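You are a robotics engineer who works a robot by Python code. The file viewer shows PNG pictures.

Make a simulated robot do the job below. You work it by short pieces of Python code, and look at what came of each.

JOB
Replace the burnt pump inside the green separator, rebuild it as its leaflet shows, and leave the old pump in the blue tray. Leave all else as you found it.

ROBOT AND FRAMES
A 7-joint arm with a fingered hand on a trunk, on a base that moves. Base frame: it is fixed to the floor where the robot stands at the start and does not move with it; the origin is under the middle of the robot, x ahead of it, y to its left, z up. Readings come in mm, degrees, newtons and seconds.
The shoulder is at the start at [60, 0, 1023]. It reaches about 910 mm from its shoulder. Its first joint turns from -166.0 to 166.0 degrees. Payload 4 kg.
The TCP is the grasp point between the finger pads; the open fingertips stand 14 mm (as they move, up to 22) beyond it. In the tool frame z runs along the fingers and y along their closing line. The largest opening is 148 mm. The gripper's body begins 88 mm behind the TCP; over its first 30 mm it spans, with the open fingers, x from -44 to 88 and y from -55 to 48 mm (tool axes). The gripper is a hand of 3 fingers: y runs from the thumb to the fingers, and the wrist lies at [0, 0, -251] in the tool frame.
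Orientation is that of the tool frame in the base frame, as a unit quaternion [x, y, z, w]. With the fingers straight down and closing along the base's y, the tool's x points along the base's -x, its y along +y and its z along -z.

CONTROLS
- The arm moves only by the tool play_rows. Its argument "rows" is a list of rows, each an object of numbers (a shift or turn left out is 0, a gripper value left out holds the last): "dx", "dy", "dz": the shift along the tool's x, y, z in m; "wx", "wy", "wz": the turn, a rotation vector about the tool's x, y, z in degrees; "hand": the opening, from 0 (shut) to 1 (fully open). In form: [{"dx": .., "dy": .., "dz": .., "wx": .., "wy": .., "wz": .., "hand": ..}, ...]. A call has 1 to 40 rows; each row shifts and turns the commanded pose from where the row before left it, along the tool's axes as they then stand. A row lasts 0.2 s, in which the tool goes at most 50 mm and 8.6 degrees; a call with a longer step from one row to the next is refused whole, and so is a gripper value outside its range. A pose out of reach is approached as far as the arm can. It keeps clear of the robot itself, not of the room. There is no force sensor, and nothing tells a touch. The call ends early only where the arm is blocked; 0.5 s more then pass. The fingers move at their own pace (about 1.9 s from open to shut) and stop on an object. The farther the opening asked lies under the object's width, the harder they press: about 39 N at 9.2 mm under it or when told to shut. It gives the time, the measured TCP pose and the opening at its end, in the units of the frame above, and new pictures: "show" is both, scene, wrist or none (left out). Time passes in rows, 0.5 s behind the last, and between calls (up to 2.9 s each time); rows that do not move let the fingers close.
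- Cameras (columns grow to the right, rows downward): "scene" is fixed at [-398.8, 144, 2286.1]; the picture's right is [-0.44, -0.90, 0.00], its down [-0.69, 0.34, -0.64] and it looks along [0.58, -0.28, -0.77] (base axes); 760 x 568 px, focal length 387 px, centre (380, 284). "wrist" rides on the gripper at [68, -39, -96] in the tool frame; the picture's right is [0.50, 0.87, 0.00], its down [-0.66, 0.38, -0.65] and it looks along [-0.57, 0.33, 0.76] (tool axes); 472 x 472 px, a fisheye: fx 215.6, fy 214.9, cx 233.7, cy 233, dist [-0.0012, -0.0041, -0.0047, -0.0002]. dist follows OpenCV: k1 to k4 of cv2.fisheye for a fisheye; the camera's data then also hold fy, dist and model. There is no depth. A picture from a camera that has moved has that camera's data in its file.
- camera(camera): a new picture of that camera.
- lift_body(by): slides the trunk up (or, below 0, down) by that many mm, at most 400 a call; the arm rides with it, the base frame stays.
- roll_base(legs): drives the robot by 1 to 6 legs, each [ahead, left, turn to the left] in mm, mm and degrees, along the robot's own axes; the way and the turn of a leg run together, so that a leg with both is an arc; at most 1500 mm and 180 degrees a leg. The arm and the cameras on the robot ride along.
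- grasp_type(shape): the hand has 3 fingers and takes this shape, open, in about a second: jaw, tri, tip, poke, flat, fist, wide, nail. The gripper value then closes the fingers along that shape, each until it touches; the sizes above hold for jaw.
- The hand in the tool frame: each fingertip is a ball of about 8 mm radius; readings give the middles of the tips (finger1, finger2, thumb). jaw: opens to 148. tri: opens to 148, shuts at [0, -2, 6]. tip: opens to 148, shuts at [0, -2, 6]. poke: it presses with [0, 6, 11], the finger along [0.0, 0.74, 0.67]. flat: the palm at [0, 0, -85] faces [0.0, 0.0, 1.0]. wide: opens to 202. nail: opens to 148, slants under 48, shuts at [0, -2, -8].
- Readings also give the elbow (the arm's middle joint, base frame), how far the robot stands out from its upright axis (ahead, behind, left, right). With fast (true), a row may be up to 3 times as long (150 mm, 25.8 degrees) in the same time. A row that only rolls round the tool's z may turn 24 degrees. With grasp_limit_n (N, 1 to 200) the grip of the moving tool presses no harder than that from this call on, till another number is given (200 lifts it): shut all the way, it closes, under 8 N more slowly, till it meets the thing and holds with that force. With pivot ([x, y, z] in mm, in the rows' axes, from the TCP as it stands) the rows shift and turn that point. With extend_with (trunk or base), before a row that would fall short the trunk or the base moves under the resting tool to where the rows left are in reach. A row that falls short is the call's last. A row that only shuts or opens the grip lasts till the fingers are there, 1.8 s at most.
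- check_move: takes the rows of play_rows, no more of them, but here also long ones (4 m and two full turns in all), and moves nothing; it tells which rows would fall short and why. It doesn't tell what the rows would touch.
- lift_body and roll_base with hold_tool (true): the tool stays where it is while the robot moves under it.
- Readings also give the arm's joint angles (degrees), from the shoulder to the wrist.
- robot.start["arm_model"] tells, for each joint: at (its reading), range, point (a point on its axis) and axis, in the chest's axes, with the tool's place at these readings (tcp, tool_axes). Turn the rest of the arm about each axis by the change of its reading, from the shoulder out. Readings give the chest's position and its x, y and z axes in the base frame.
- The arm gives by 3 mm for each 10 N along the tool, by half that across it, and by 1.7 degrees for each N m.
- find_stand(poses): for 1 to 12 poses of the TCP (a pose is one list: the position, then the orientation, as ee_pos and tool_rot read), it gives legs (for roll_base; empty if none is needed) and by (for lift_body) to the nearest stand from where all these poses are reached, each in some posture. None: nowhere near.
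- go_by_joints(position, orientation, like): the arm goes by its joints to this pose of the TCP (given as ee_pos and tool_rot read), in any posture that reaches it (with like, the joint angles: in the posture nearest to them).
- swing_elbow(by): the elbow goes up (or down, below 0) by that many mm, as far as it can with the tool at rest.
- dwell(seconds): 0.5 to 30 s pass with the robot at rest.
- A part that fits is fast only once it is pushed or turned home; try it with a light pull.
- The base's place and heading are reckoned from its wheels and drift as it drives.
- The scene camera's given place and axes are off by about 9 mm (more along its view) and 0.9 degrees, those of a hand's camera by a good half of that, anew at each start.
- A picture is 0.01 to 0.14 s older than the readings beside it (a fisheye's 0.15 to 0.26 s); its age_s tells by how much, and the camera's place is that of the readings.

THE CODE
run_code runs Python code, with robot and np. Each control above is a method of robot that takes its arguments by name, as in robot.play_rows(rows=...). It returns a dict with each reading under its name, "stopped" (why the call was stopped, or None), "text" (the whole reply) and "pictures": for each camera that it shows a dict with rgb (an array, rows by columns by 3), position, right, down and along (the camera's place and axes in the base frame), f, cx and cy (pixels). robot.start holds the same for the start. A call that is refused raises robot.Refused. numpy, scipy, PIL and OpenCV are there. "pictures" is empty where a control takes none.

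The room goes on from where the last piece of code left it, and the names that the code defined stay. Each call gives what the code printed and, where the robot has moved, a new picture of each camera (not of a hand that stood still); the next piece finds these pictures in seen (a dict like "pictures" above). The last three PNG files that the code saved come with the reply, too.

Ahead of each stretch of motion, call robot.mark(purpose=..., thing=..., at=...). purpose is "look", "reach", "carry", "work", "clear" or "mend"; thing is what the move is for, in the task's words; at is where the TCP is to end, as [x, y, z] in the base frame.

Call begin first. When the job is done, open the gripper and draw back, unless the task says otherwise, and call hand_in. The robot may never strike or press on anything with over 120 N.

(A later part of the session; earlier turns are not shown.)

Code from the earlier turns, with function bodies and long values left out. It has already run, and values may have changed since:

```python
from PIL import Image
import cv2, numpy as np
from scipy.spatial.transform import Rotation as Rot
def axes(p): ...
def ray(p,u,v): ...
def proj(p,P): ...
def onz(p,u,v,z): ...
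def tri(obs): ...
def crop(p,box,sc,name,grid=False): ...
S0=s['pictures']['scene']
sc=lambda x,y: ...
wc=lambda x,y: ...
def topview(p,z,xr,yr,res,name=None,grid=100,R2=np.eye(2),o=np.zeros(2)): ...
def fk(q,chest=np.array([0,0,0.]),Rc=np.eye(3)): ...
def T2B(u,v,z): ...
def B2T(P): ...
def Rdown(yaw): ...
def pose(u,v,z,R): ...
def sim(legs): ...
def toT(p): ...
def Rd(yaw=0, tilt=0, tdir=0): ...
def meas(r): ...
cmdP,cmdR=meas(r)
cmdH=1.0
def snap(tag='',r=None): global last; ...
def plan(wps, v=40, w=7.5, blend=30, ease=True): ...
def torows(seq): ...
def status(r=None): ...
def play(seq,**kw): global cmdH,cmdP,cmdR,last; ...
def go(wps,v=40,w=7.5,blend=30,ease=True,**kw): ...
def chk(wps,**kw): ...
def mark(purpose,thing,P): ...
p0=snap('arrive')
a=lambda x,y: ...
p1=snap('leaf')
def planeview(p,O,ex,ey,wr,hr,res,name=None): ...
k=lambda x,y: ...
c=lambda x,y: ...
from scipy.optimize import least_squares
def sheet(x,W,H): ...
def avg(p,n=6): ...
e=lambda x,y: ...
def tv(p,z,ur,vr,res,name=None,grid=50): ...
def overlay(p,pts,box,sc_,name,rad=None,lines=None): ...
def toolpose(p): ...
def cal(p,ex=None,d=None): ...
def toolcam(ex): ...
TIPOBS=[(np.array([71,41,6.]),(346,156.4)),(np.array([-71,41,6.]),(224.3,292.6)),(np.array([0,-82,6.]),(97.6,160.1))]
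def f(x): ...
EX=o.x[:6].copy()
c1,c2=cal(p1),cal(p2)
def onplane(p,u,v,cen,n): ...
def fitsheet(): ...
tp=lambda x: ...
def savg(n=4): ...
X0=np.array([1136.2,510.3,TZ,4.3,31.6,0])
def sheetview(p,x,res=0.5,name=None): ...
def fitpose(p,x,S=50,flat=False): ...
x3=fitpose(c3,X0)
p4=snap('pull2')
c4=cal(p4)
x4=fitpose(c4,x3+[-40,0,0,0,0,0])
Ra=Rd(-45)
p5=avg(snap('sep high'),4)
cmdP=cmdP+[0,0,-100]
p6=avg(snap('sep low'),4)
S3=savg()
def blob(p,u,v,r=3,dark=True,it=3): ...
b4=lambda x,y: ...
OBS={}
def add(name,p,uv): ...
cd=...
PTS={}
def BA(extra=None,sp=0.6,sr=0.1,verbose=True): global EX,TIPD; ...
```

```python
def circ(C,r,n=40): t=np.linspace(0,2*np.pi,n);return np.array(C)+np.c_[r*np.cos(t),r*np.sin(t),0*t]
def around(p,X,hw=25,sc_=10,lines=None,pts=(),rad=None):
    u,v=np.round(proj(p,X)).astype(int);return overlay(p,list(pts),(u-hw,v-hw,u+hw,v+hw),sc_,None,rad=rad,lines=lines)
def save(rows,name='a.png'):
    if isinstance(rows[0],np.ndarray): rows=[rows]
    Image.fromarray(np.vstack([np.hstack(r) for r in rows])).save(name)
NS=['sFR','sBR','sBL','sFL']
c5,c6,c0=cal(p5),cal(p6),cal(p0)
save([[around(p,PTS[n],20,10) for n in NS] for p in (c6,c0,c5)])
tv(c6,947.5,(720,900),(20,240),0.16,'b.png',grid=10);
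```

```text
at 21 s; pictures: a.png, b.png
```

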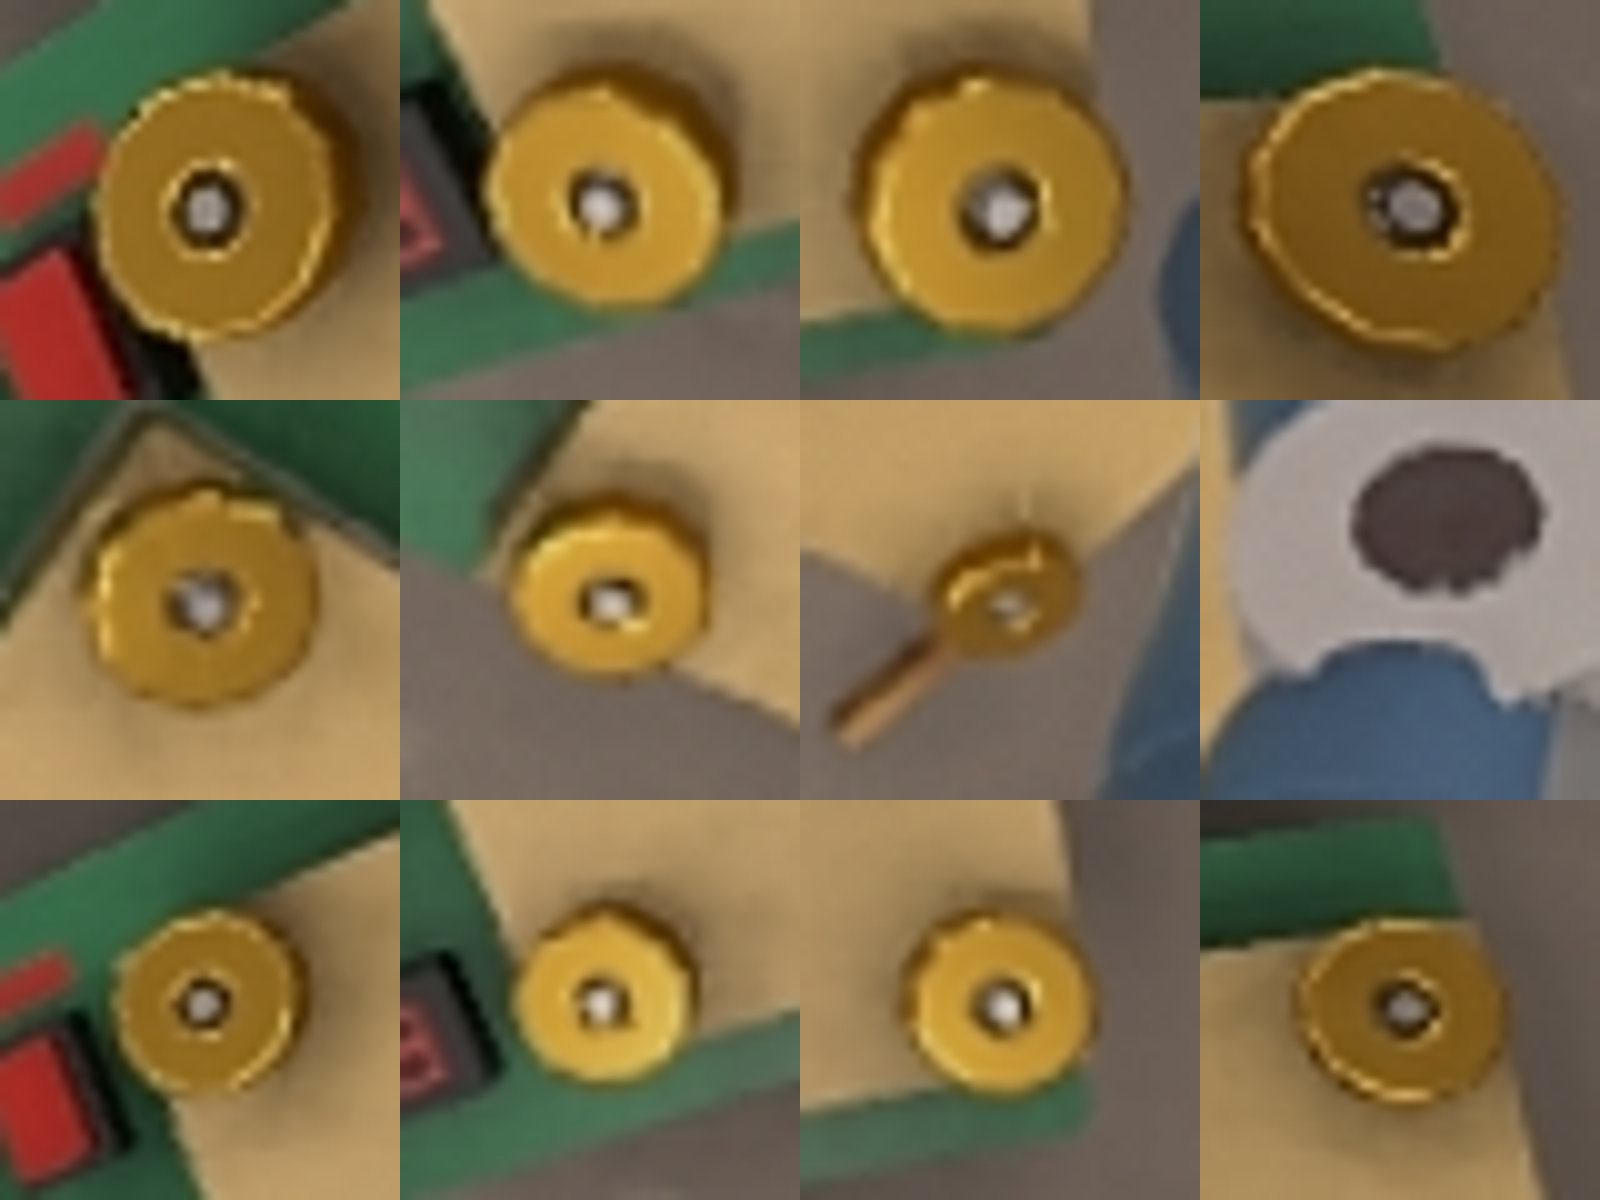

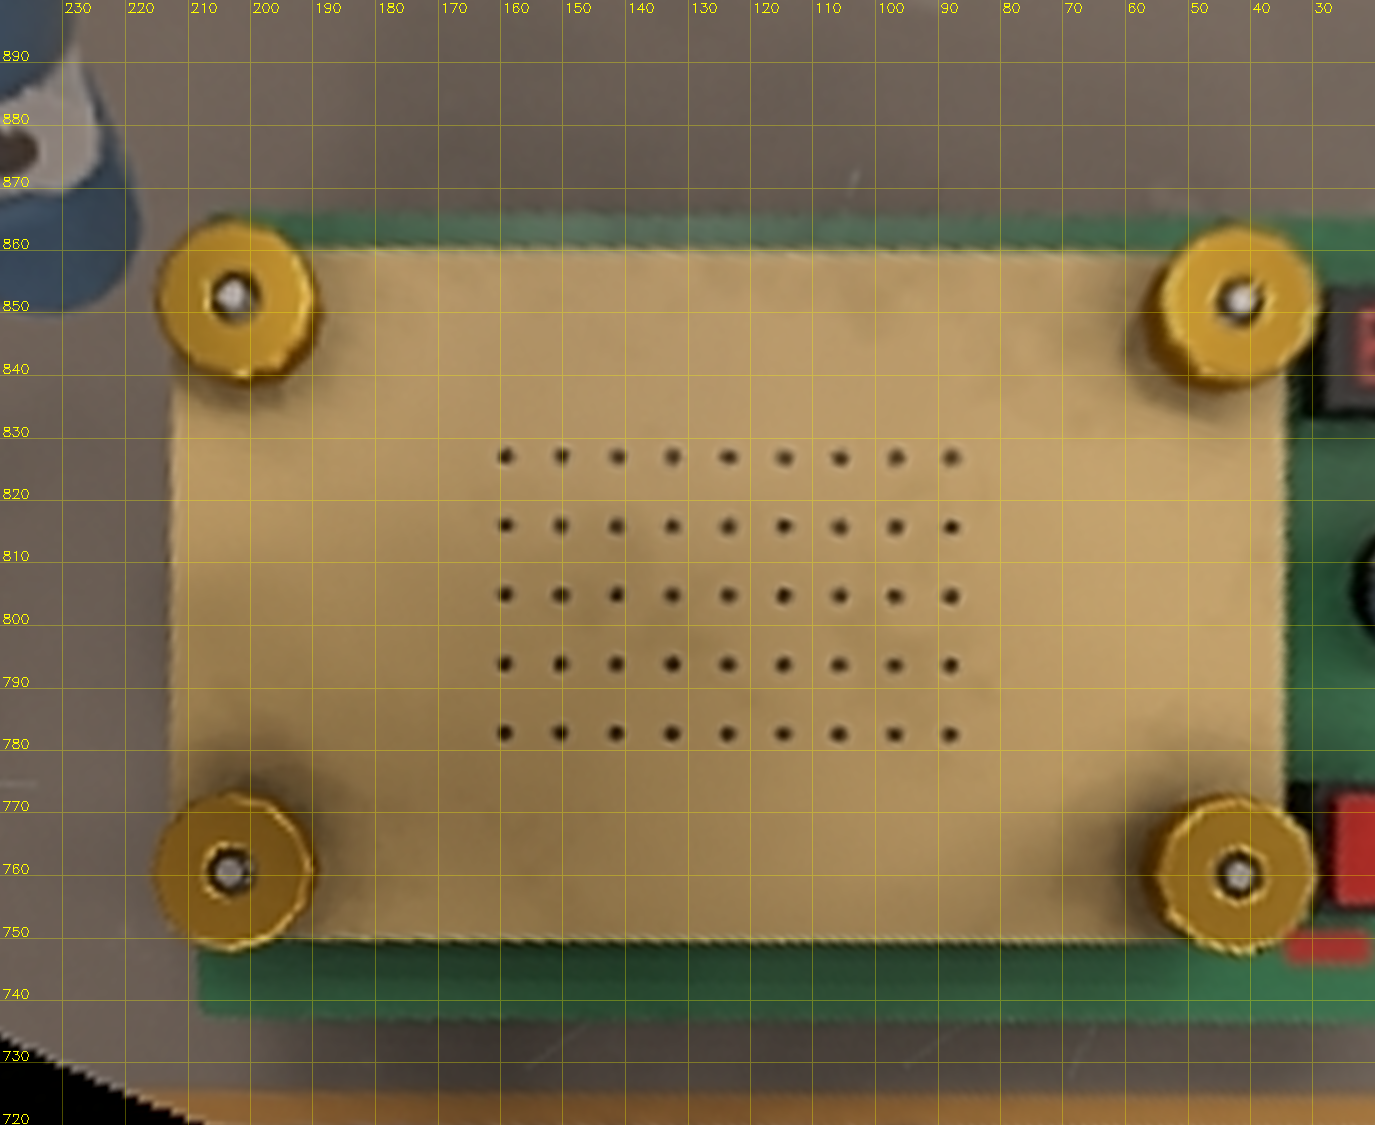

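```python
STUD=dict(FR=np.array([760.7,47.2]),BR=np.array([848.7,47.0]),BL=np.array([848.9,200.0]),FL=np.array([760.9,200.2]))
mark('reach','thumb nut',[*STUD['BR'],975])
last=robot.grasp_type(shape='nail');print(last['fingertips'],last['gripper_width'])
go([([*STUD['BR'],1000],Ra,0.27),([*STUD['BR'],978],Ra,0.25)],v=14)
print(last['fingertips'])
p7=avg(snap('nut1 above'),4);c7=cal(p7)
T_=[c7['P']+c7['R']@t for t in p7['tips']];print(T_)
overlay(c7,T_+[PTS['sBR']],(140,120,320,300),7,'a.png',rad=8);
```

```text
[[70.9, 41.1, 6.1], [-70.8, 41.0, 5.4], [0.1, -82.3, 6.7]] 147.5
t 23.9 P [850.5  47.7 978.6] err [1.8 0.7 0.6] rot err [0.0, 0.0, 0.12] w 47.7 q [3.1, 3.2, -6.1, 116.4, 0.4, 60.4, -54.6] chestz 1022.8 stopped None
[[23.4, 14.2, -8.2], [-24.4, 13.9, -7.7], [-0.3, -29.0, -8.0]]
[array([844.3,  74. , 987. ]), array([877.9,  40. , 986.5]), array([830.6,  26.7, 986.8])]
at 24 s; pictures: scene, wrist, a.png
```

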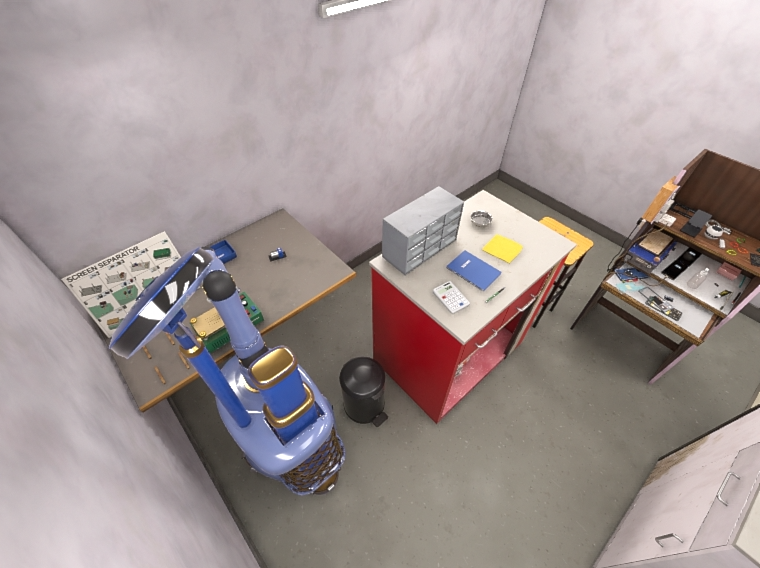

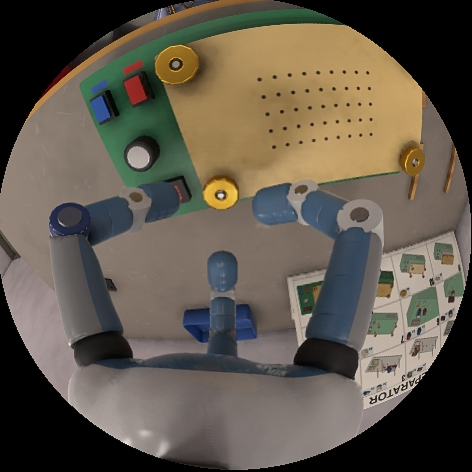

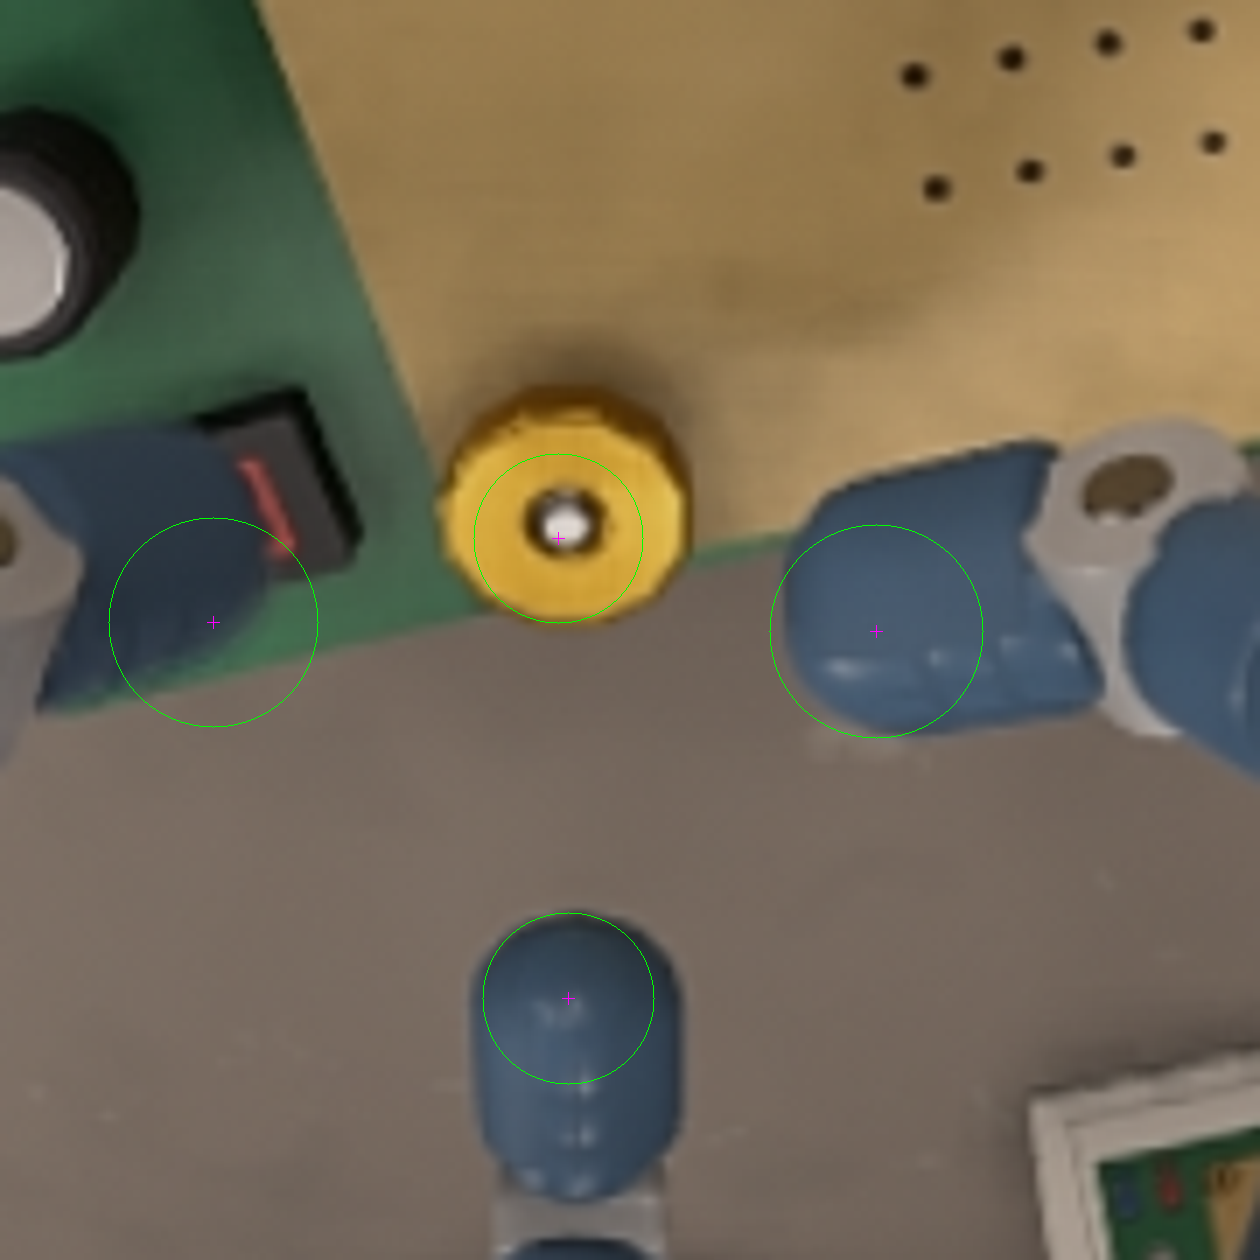

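```python
cc=robot.camera(camera='wrist');print({k:v for k,v in cc.items() if k not in('pictures',)})
p7=avg(snap('nut1 above'),4);c7=cal(p7)
overlay(c7,T_+[PTS['sBR']],(40,120,400,320),4,'a.png',rad=8);
```

```text
{'stopped': None, 'text': 'taken', 'taken': ''}
at 24 s; pictures: a.png
```

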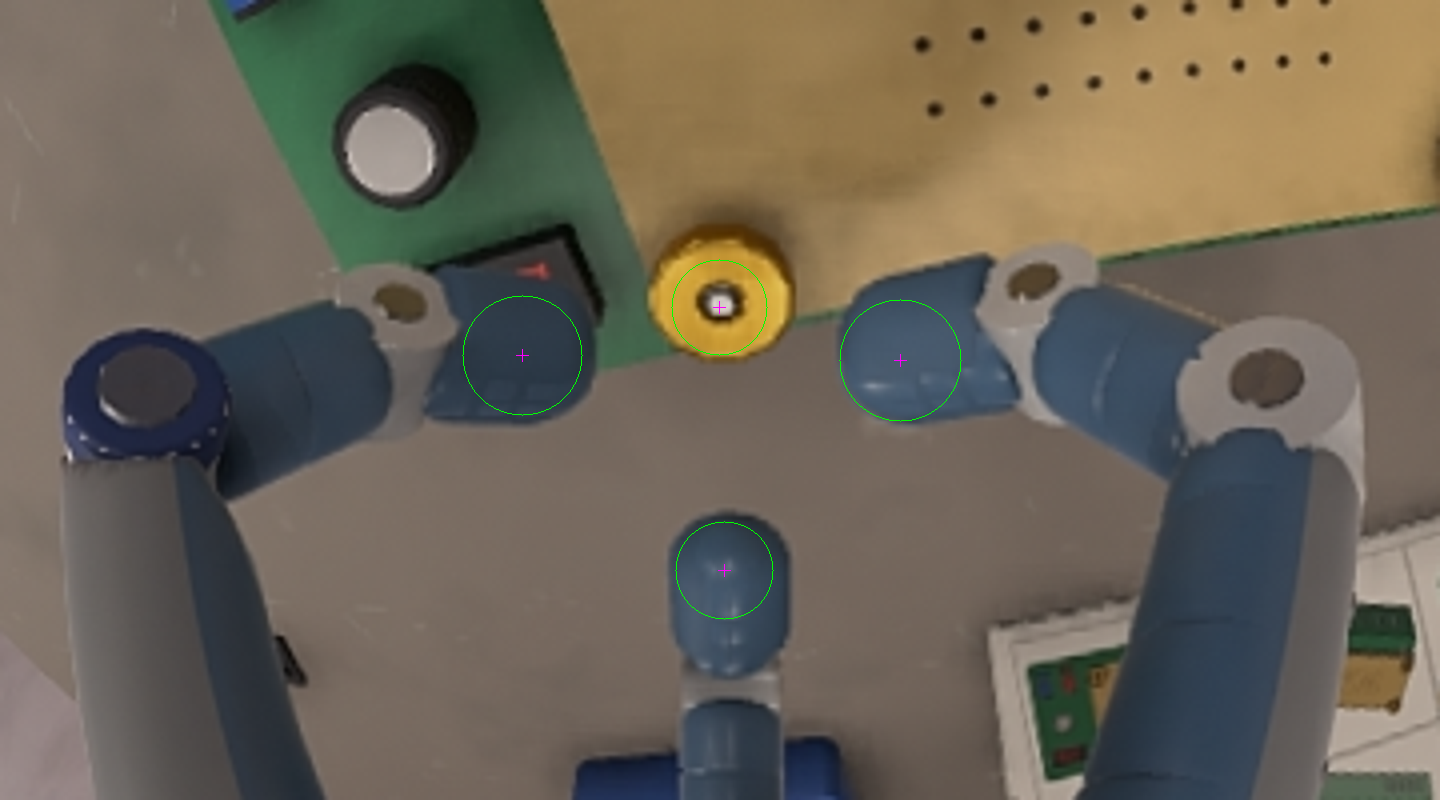

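```python
def adddots(p,r=4,skip=()):
    cp=cal(p);n_=0
    for i in (0,2,4):
        for j in range(0,9,2):
            n=f'd{i}{j}'
            uv0=proj(cp,PTS[n])
            if np.hypot(*(uv0-233))>228 or n in skip: continue
            g=cv2.cvtColor(p['rgb'],cv2.COLOR_RGB2GRAY)
            uv=blob(p,*uv0,r=r); uv=blob(p,*uv,r=3)
            x,y=np.round(uv).astype(int);w=p['rgb'][y-4:y+5,x-4:x+5].reshape(-1,3).astype(int);md=np.median(w,0)
            if np.hypot(*(uv-uv0))<4 and md[0]>md[2]+25 and g[y,x]<0.75*np.median(g[y-4:y+5,x-4:x+5]): add(n,p,uv);n_+=1
    return n_
print(adddots(p7))
for n in ('sBR','sFR'): add(n,p7,blob(p7,*blob(p7,*proj(c7,PTS[n]),r=3,dark=False),r=3,dark=False))
o=BA()
for n in NS+['d00','d48','d24']: print(n,PTS[n],[np.round(proj(cal(p),PTS[n])-[u,v],1).tolist() for p,u,v in OBS[n]])
c7=cal(p7);print(c7['P'],c7['P']-cmdP)
```

```text
15
EX [6.32, 3.58, -1.11, -0.27, 0.72, 0.25, -0.28, 0.08] sd [0.8, 1.32, 2.3, 0.22, 0.26, 0.18, 1.25, 1.87] rms 0.4401912817968828
arrive [-1.22, 0.04, -0.18, -0.0, 0.03, 0.04]
sep high [1.24, -0.68, -0.22, -0.06, -0.15, -0.01]
sep low [0.07, 0.67, 0.26, 0.02, 0.02, 0.03]
nut1 above [0.04, -0.11, 0.29, -0.0, 0.01, -0.01]
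leaf [-0.12, 0.07, -0.14, 0.03, 0.01, -0.02]
sFR [760.5  47.9 957.1] [[0.1, -0.1], [0.3, 0.0], [0.0, 0.2], [-0.1, -0.1]]
sBR [847.8  47.3 956.6] [[-0.0, 0.1], [0.0, 0.1], [0.0, 0.1], [-0.0, -0.2]]
sBL [849.2 200.8 954. ] [[-0.0, 0.1], [-0.0, 0.1], [-0.0, -0.1]]
sFL [760.6 201.3 954.1] [[0.0, 0.1], [-0.0, -0.1]]
d00 [782.2  88.4 947.6] [[0.0, -0.0], [0.1, 0.0], [-0.1, 0.0], [0.0, 0.0]]
d48 [826.7 159.6 947.3] [[-0.1, 0.3], [0.1, 0.1], [-0.0, 0.0], [-0.1, -0.2]]
d24 [804.5 123.9 947.6] [[-0.0, -0.1], [-0.1, -0.0], [0.0, -0.0], [0.1, 0.0]]
[850.9  47.3 979.2] [2.2 0.3 1.2]
at 24 s; pictures: none, as the robot has not moved
```

```python
cmdP=cmdP+[1.8,0.1,0.7]
STUD=dict(FR=np.array([760.6,47.7]),BR=np.array([848.3,47.4]),BL=np.array([848.6,200.3]),FL=np.array([760.8,200.6]))
def grip(h,lim=None,extra=0):
    kw={} if lim is None else dict(grasp_limit_n=lim)
    play([(cmdP,cmdR,h)]*(1+extra),**kw); t=np.array(last['fingertips']); print('tips',t.tolist(),'r',np.hypot(t[:,0],t[:,1]),'mid',t.mean(0))
mark('reach','thumb nut',[*STUD['BR'],949.5])
go([([*STUD['BR'],949.5],)],v=10);print(last['fingertips'],last['gripper_width'])
grip(0,15)
```

```text
t 25.4 P [847.3  47.4 948.7] err [-1.  -0.  -0.8] rot err [-0.06, -0.1, 0.12] w 36.6 q [3.2, 4.9, -6.1, 120.2, 0.6, 54.9, -54.9] chestz 1022.8 stopped None
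[[22.7, 13.3, -8.8], [-22.5, 12.9, -7.9], [0.3, -27.3, -6.9]] 36.6
t 26.9 P [847.7  47.6 948.5] err [-0.6  0.2 -1. ] rot err [-0.06, -0.1, 0.23] w 20.1 q [3.2, 4.9, -6.1, 120.2, 0.6, 54.9, -54.9] chestz 1022.8 stopped None
tips [[15.4, 8.8, -8.2], [-13.1, 7.2, -8.8], [-0.6, -19.1, -8.2]] r [17.7 14.9 19.1] mid [ 0.6 -1.  -8.4]
at 27 s; pictures: scene, wrist
```

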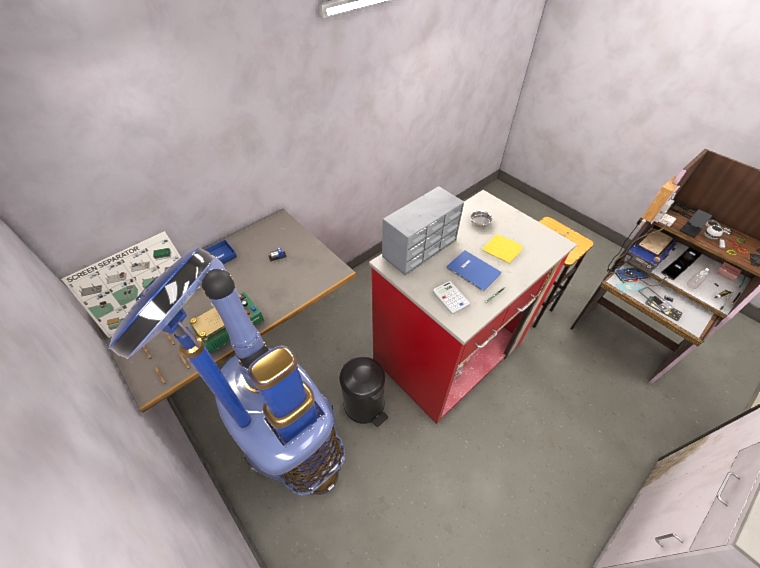

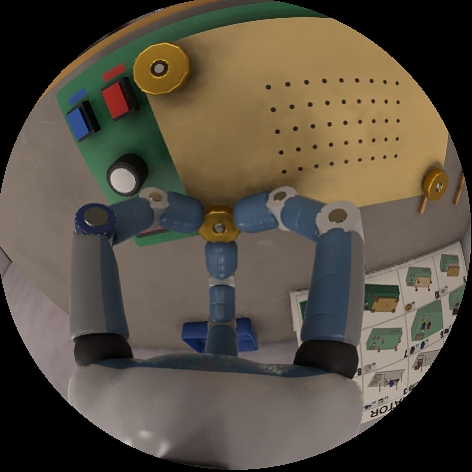

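```python
def look(tag,n=3):
    p=avg(snap(tag),n);return p
def tipsW(p): cp=cal(p);return [cp['P']+cp['R']@t for t in p['tips']]
p8=look('nut1 grip');c8=cal(p8)
overlay(c8,tipsW(p8)+[PTS['sBR']],(150,160,300,290),9,'a.png',rad=8);
```

```text
at 27 s; pictures: a.png
```

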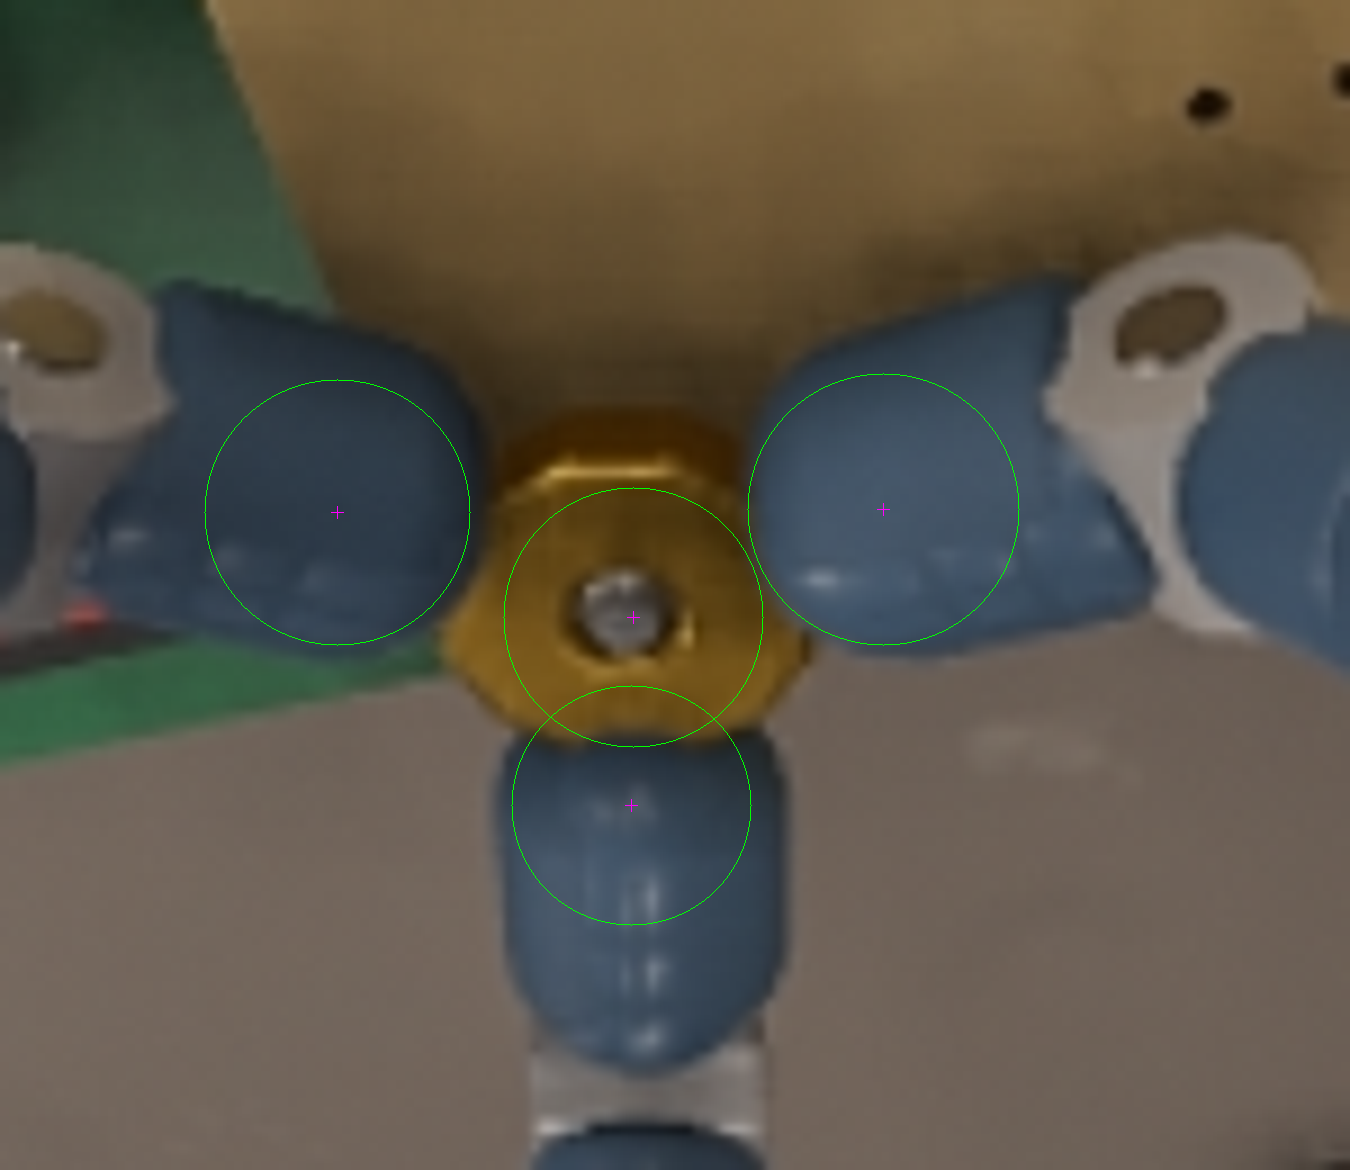

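```python
mark('work','thumb nut',cmdP+[0,0,8])
go([(cmdP+[0,0,8],)],v=2.5);t=np.array(last['fingertips']);print(t.tolist())
```

```text
t 28.2 P [848.5  48.  954.1] err [ 0.2  0.6 -3.4] rot err [-0.06, -0.1, 0.23] w 18.2 q [3.2, 4.5, -6.1, 119.5, 0.5, 55.9, -54.8] chestz 1022.7 stopped None
[[15.4, 8.8, -8.2], [-13.5, 7.5, -7.3], [0.3, -19.2, -7.8]]
at 28 s; pictures: scene, wrist
```

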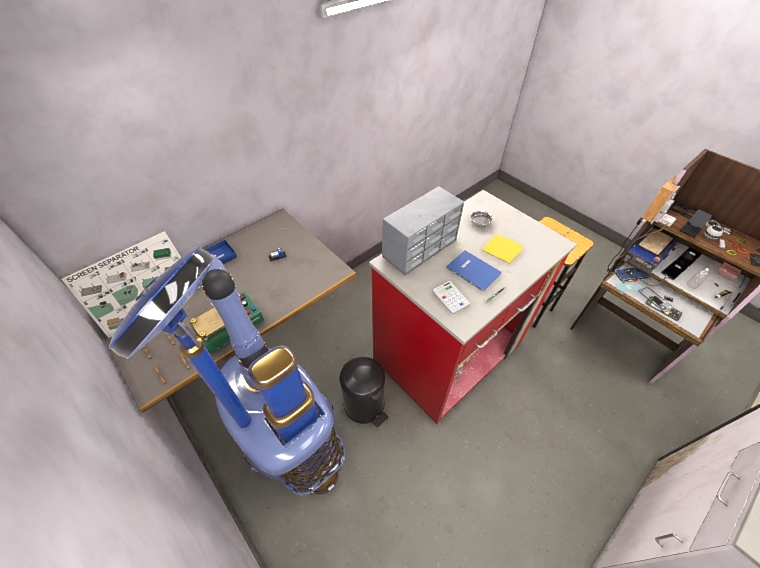

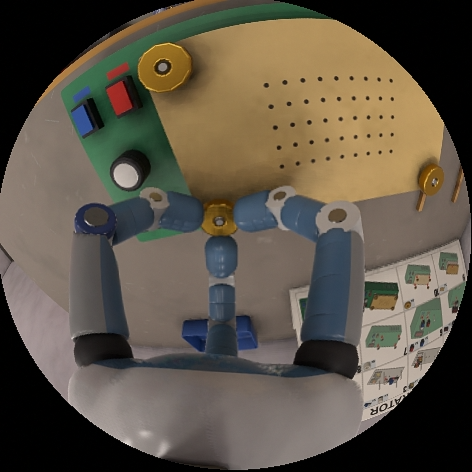

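```python
p9=look('nut1 pull');c9=cal(p9)
overlay(c9,tipsW(p9)+[PTS['sBR']],(150,160,300,290),9,'a.png');
print([np.round(blob(p9,*proj(c9,PTS[n]),r=4)-proj(c9,PTS[n]),1) for n in('d00','d40','d48')],[np.round(blob(p8,*proj(c8,PTS[n]),r=4)-proj(c8,PTS[n]),1) for n in('d00','d40','d48')])
```

```text
[array([0.5, 0.4]), array([0.6, 0.4]), array([0.5, 0.2])] [array([-1.7,  2. ]), array([-1.6,  1.3]), array([-1.7,  1.1])]
at 28 s; pictures: a.png
```

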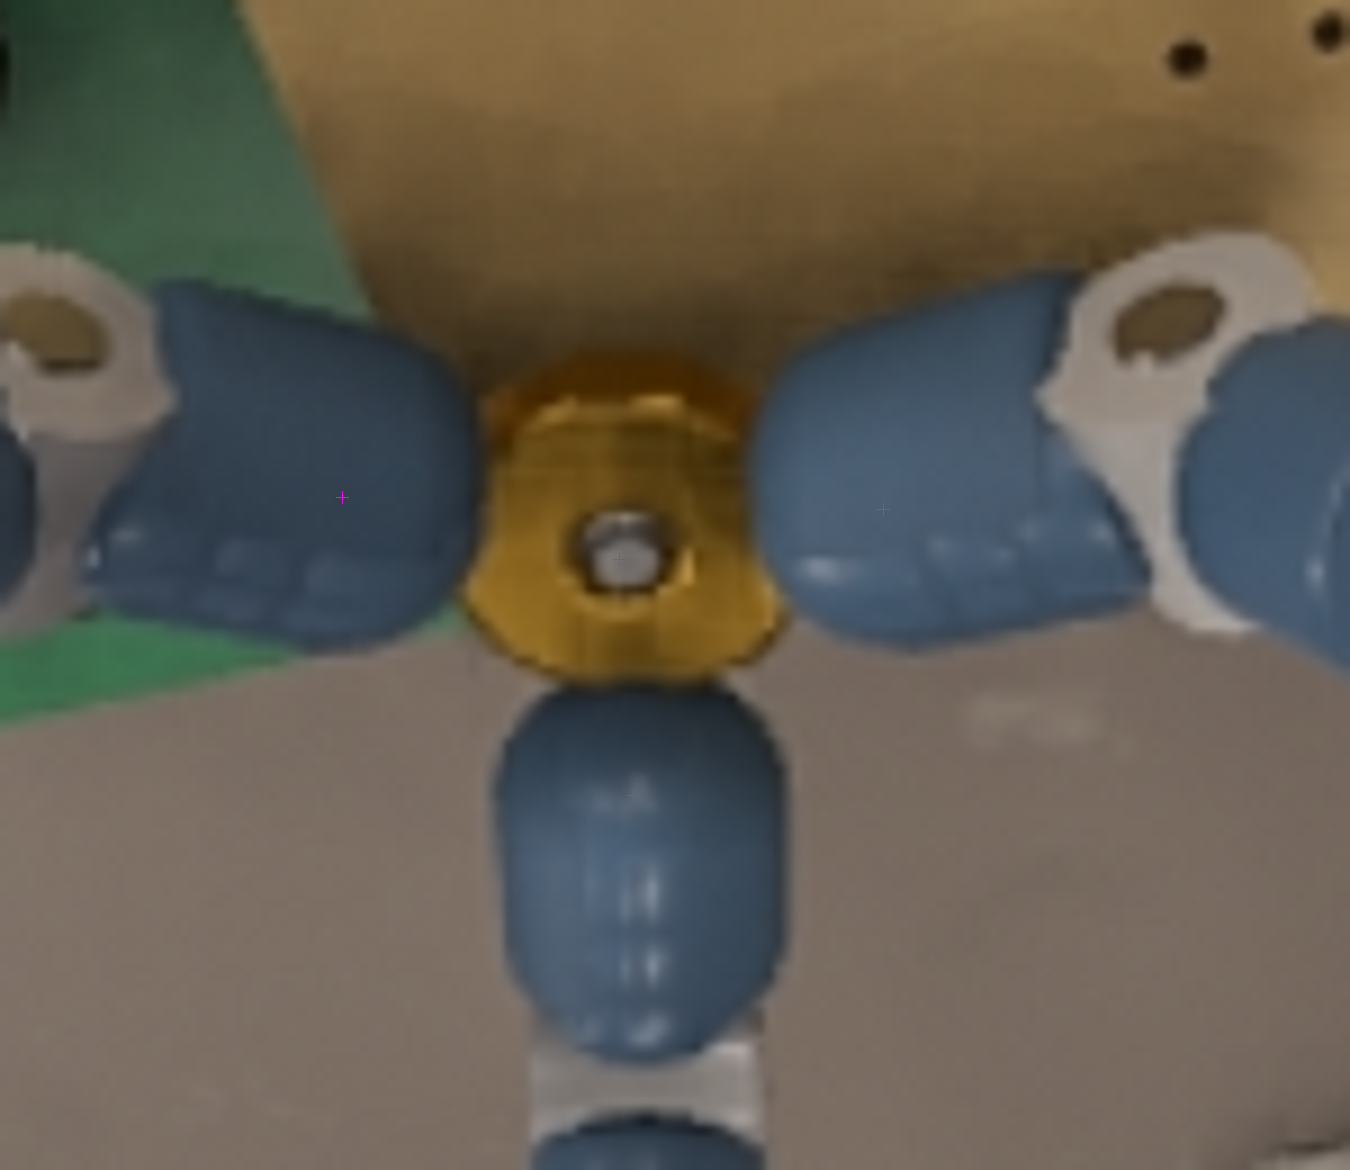

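```python
GRID={(i,j):PTS['d24']+(i-2)/4*((PTS['d40']+PTS['d44']+PTS['d48'])-(PTS['d00']+PTS['d04']+PTS['d08']))/3+(j-4)/8*((PTS['d08']+PTS['d28']+PTS['d48'])-(PTS['d00']+PTS['d20']+PTS['d40']))/3 for i in range(5) for j in range(9)}
for k_ in GRID: GRID[k_][2]=947.5
def dotobs(p,G=None,cp=None):
    G=G or GRID;cp=cp or cal(p);g=cv2.cvtColor(p['rgb'],cv2.COLOR_RGB2GRAY);ob=[]
    for k_,X in G.items():
        uv0=proj(cp,X)
        if np.hypot(*(uv0-233))>226: continue
        try: uv=np.array(blob(p,*blob(p,*uv0,r=4),r=3))
        except Exception: continue
        if not np.isfinite(uv).all(): continue
        x,y=np.round(uv).astype(int);md=np.median(p['rgb'][y-4:y+5,x-4:x+5].reshape(-1,3),0)
        if np.hypot(*(uv-uv0))<4.5 and md[0]>md[2]+20 and g[y,x]<0.72*np.median(g[y-4:y+5,x-4:x+5]): ob.append((X,uv,0.25))
    return ob
def pnp(p,ob,sp=1.0,sr=0.12):
    X=np.array([o[0] for o in ob]);U=np.array([o[1] for o in ob]);S=np.array([[o[2]] for o in ob])
    f=lambda d:np.concatenate([d/[sp,sp,sp,sr,sr,sr],((proj(cal(p,None,d),X)-U)/S).ravel()])
    o=least_squares(f,np.zeros(6),loss='cauchy',f_scale=2);p['d']=o.x;cp=cal(p)
    print(p['tag'],len(ob),'d',np.round(o.x,2).tolist(),'P',np.round(cp['P'],2).tolist(),'-cmd',np.round(cp['P']-p['cP'],2).tolist(),'rot',np.round(Rot.from_matrix(cp['R']@p['cR'].T).as_rotvec(degrees=True),2).tolist(),'med',np.round(np.median(abs(o.fun[6:])),2));return cp
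c7=pnp(p7,dotobs(p7));c8=pnp(p8,dotobs(p8));c9=pnp(p9,dotobs(p9))
N=np.array([*STUD['BR'],957])
L=[circ(N,12),circ(N-[0,0,9.5],12),circ(N,3.5)]
save([[around(p,N,26,10,lines=L) for p in (c7,c8,c9)],[around(p,N,26,10) for p in (c7,c8,c9)]])
```

```text
nut1 above 45 d [0.11, -0.08, 0.44, -0.06, -0.04, 0.02] P [850.98, 47.32, 979.31] -cmd [2.28, 0.32, 1.31] rot [-0.1, -0.13, 0.14] med 0.13
nut1 grip 45 d [-0.78, 0.87, 0.8, -0.05, -0.06, 0.03] P [847.54, 47.58, 949.36] -cmd [-0.76, 0.18, -0.14] rot [-0.18, -0.17, 0.18] med 0.13
nut1 pull 45 d [-0.21, -0.34, 0.17, -0.05, -0.03, -0.08] P [848.31, 47.52, 954.67] -cmd [0.01, 0.12, -2.83] rot [-0.12, -0.12, 0.19] med 0.11
at 28 s; pictures: a.png
```

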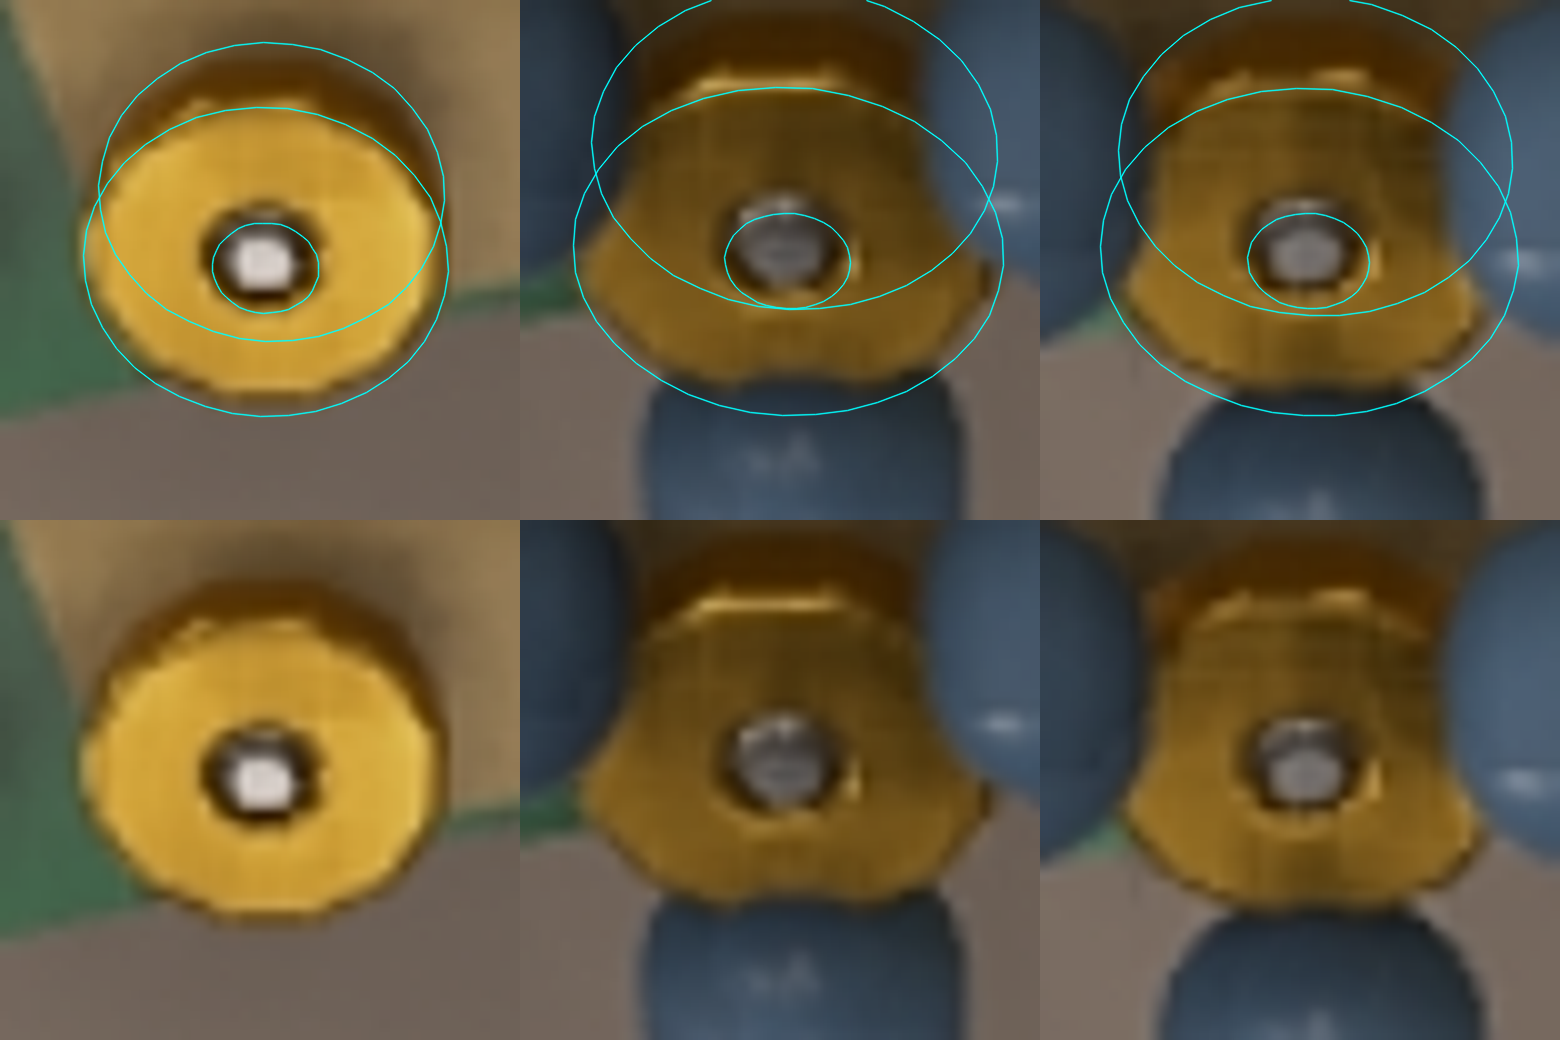

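```python
F=sheet(X0,0,0)
A=planeview(c1,F(0,0),F(1,0)-F(0,0),F(0,1)-F(0,0),(110,330),(5,105),0.14)
Image.fromarray(A).save('a.png')
F=sheet(x4,0,0)
A=planeview(c4,F(0,0),F(1,0)-F(0,0),F(0,1)-F(0,0),(110,330),(95,285),0.14)
Image.fromarray(A).save('b.png')
```

```text
at 28 s; pictures: a.png, b.png
```

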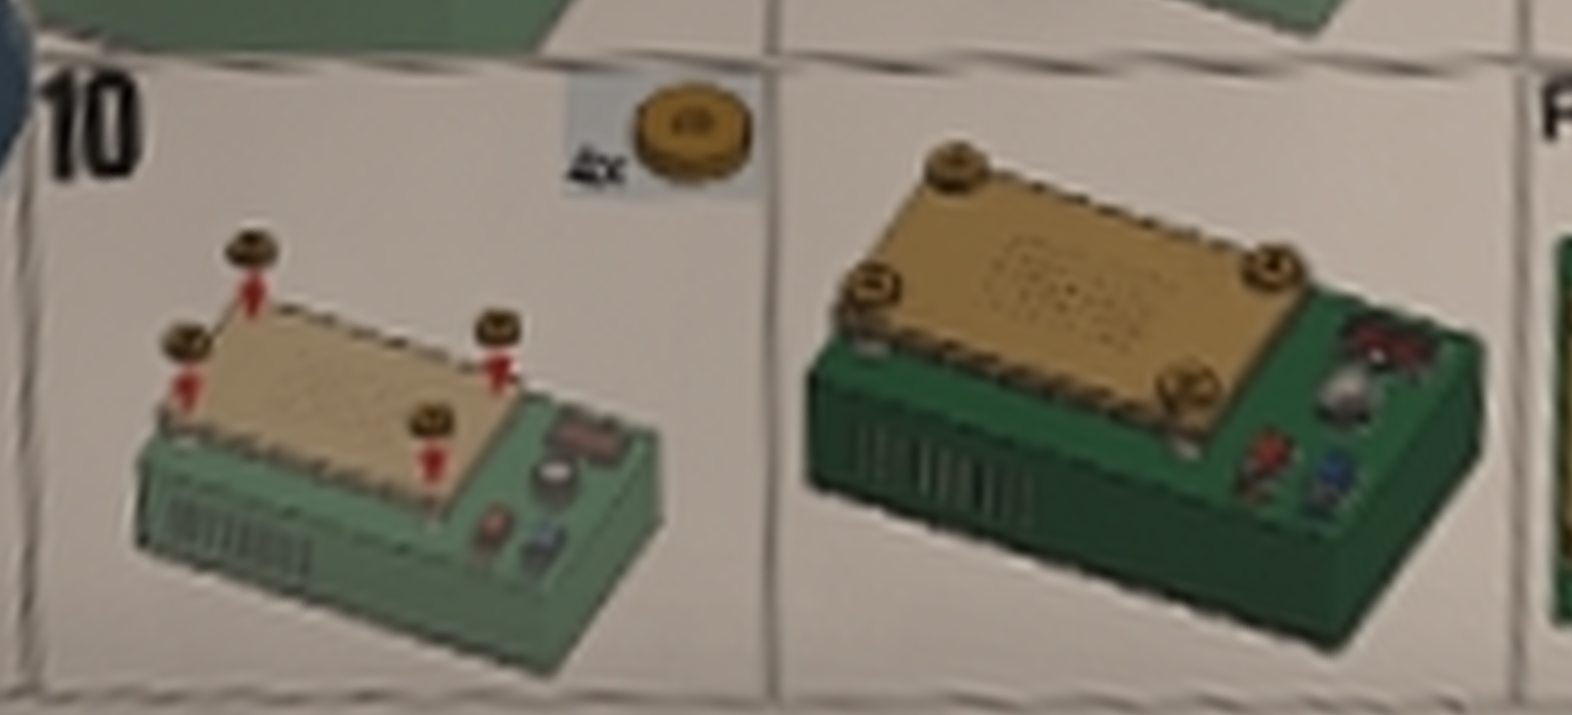

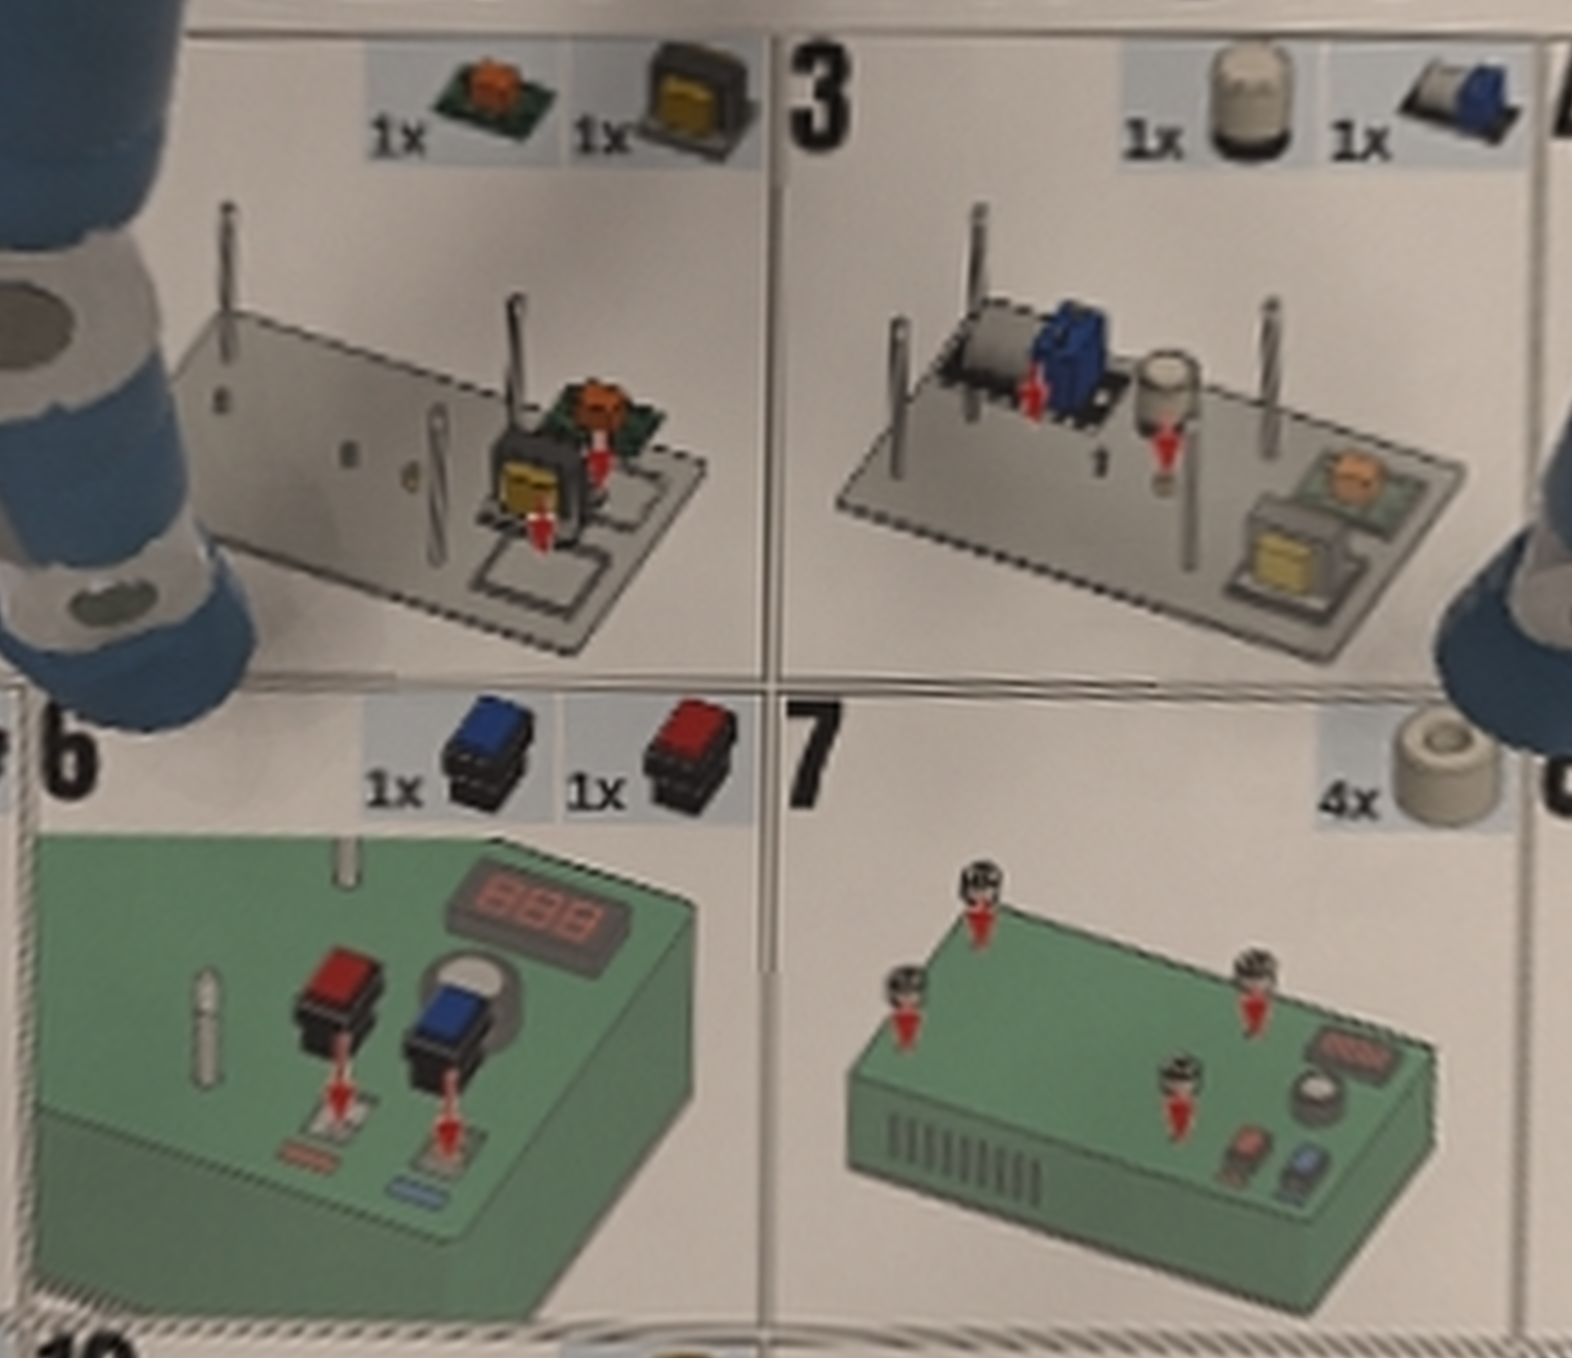

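```python
def yawof(R): 
    return np.degrees(np.arctan2(-R[0,1],R[1,1]))
YAW=-45.
def roll(to,P=None,h=None,w=22):
    # roll about the vertical tool axis; shifts only ride along when steps are small
    global YAW
    P=cmdP if P is None else np.array(P,float);h=cmdH if h is None else h
    if np.linalg.norm(P-cmdP)>1e-6: w=min(w,8.4)
    n=int(np.ceil(abs(to-YAW)/w+1));wt=np.ones(n);wt[0]=wt[-1]=.5;s_=np.cumsum(wt)/wt.sum()
    seq=[(cmdP+(P-cmdP)*x,Rd(YAW+(to-YAW)*x),h) for x in s_];YAW=to;return seq
mark('reach','thumb nut',cmdP)
play([(cmdP,cmdR,0.25)]*2+roll(-250,h=0.25))
```

```text
t 32.2 P [848.4  47.4 957. ] err [ 0.1 -0.  -0.5] rot err [0.08, 0.08, 0.04] w 36.9 q [-5.4, 4.6, -15.4, 119.1, 1.6, 56.6, 149.2] chestz 1022.8 stopped None
at 32 s; pictures: scene, wrist
```

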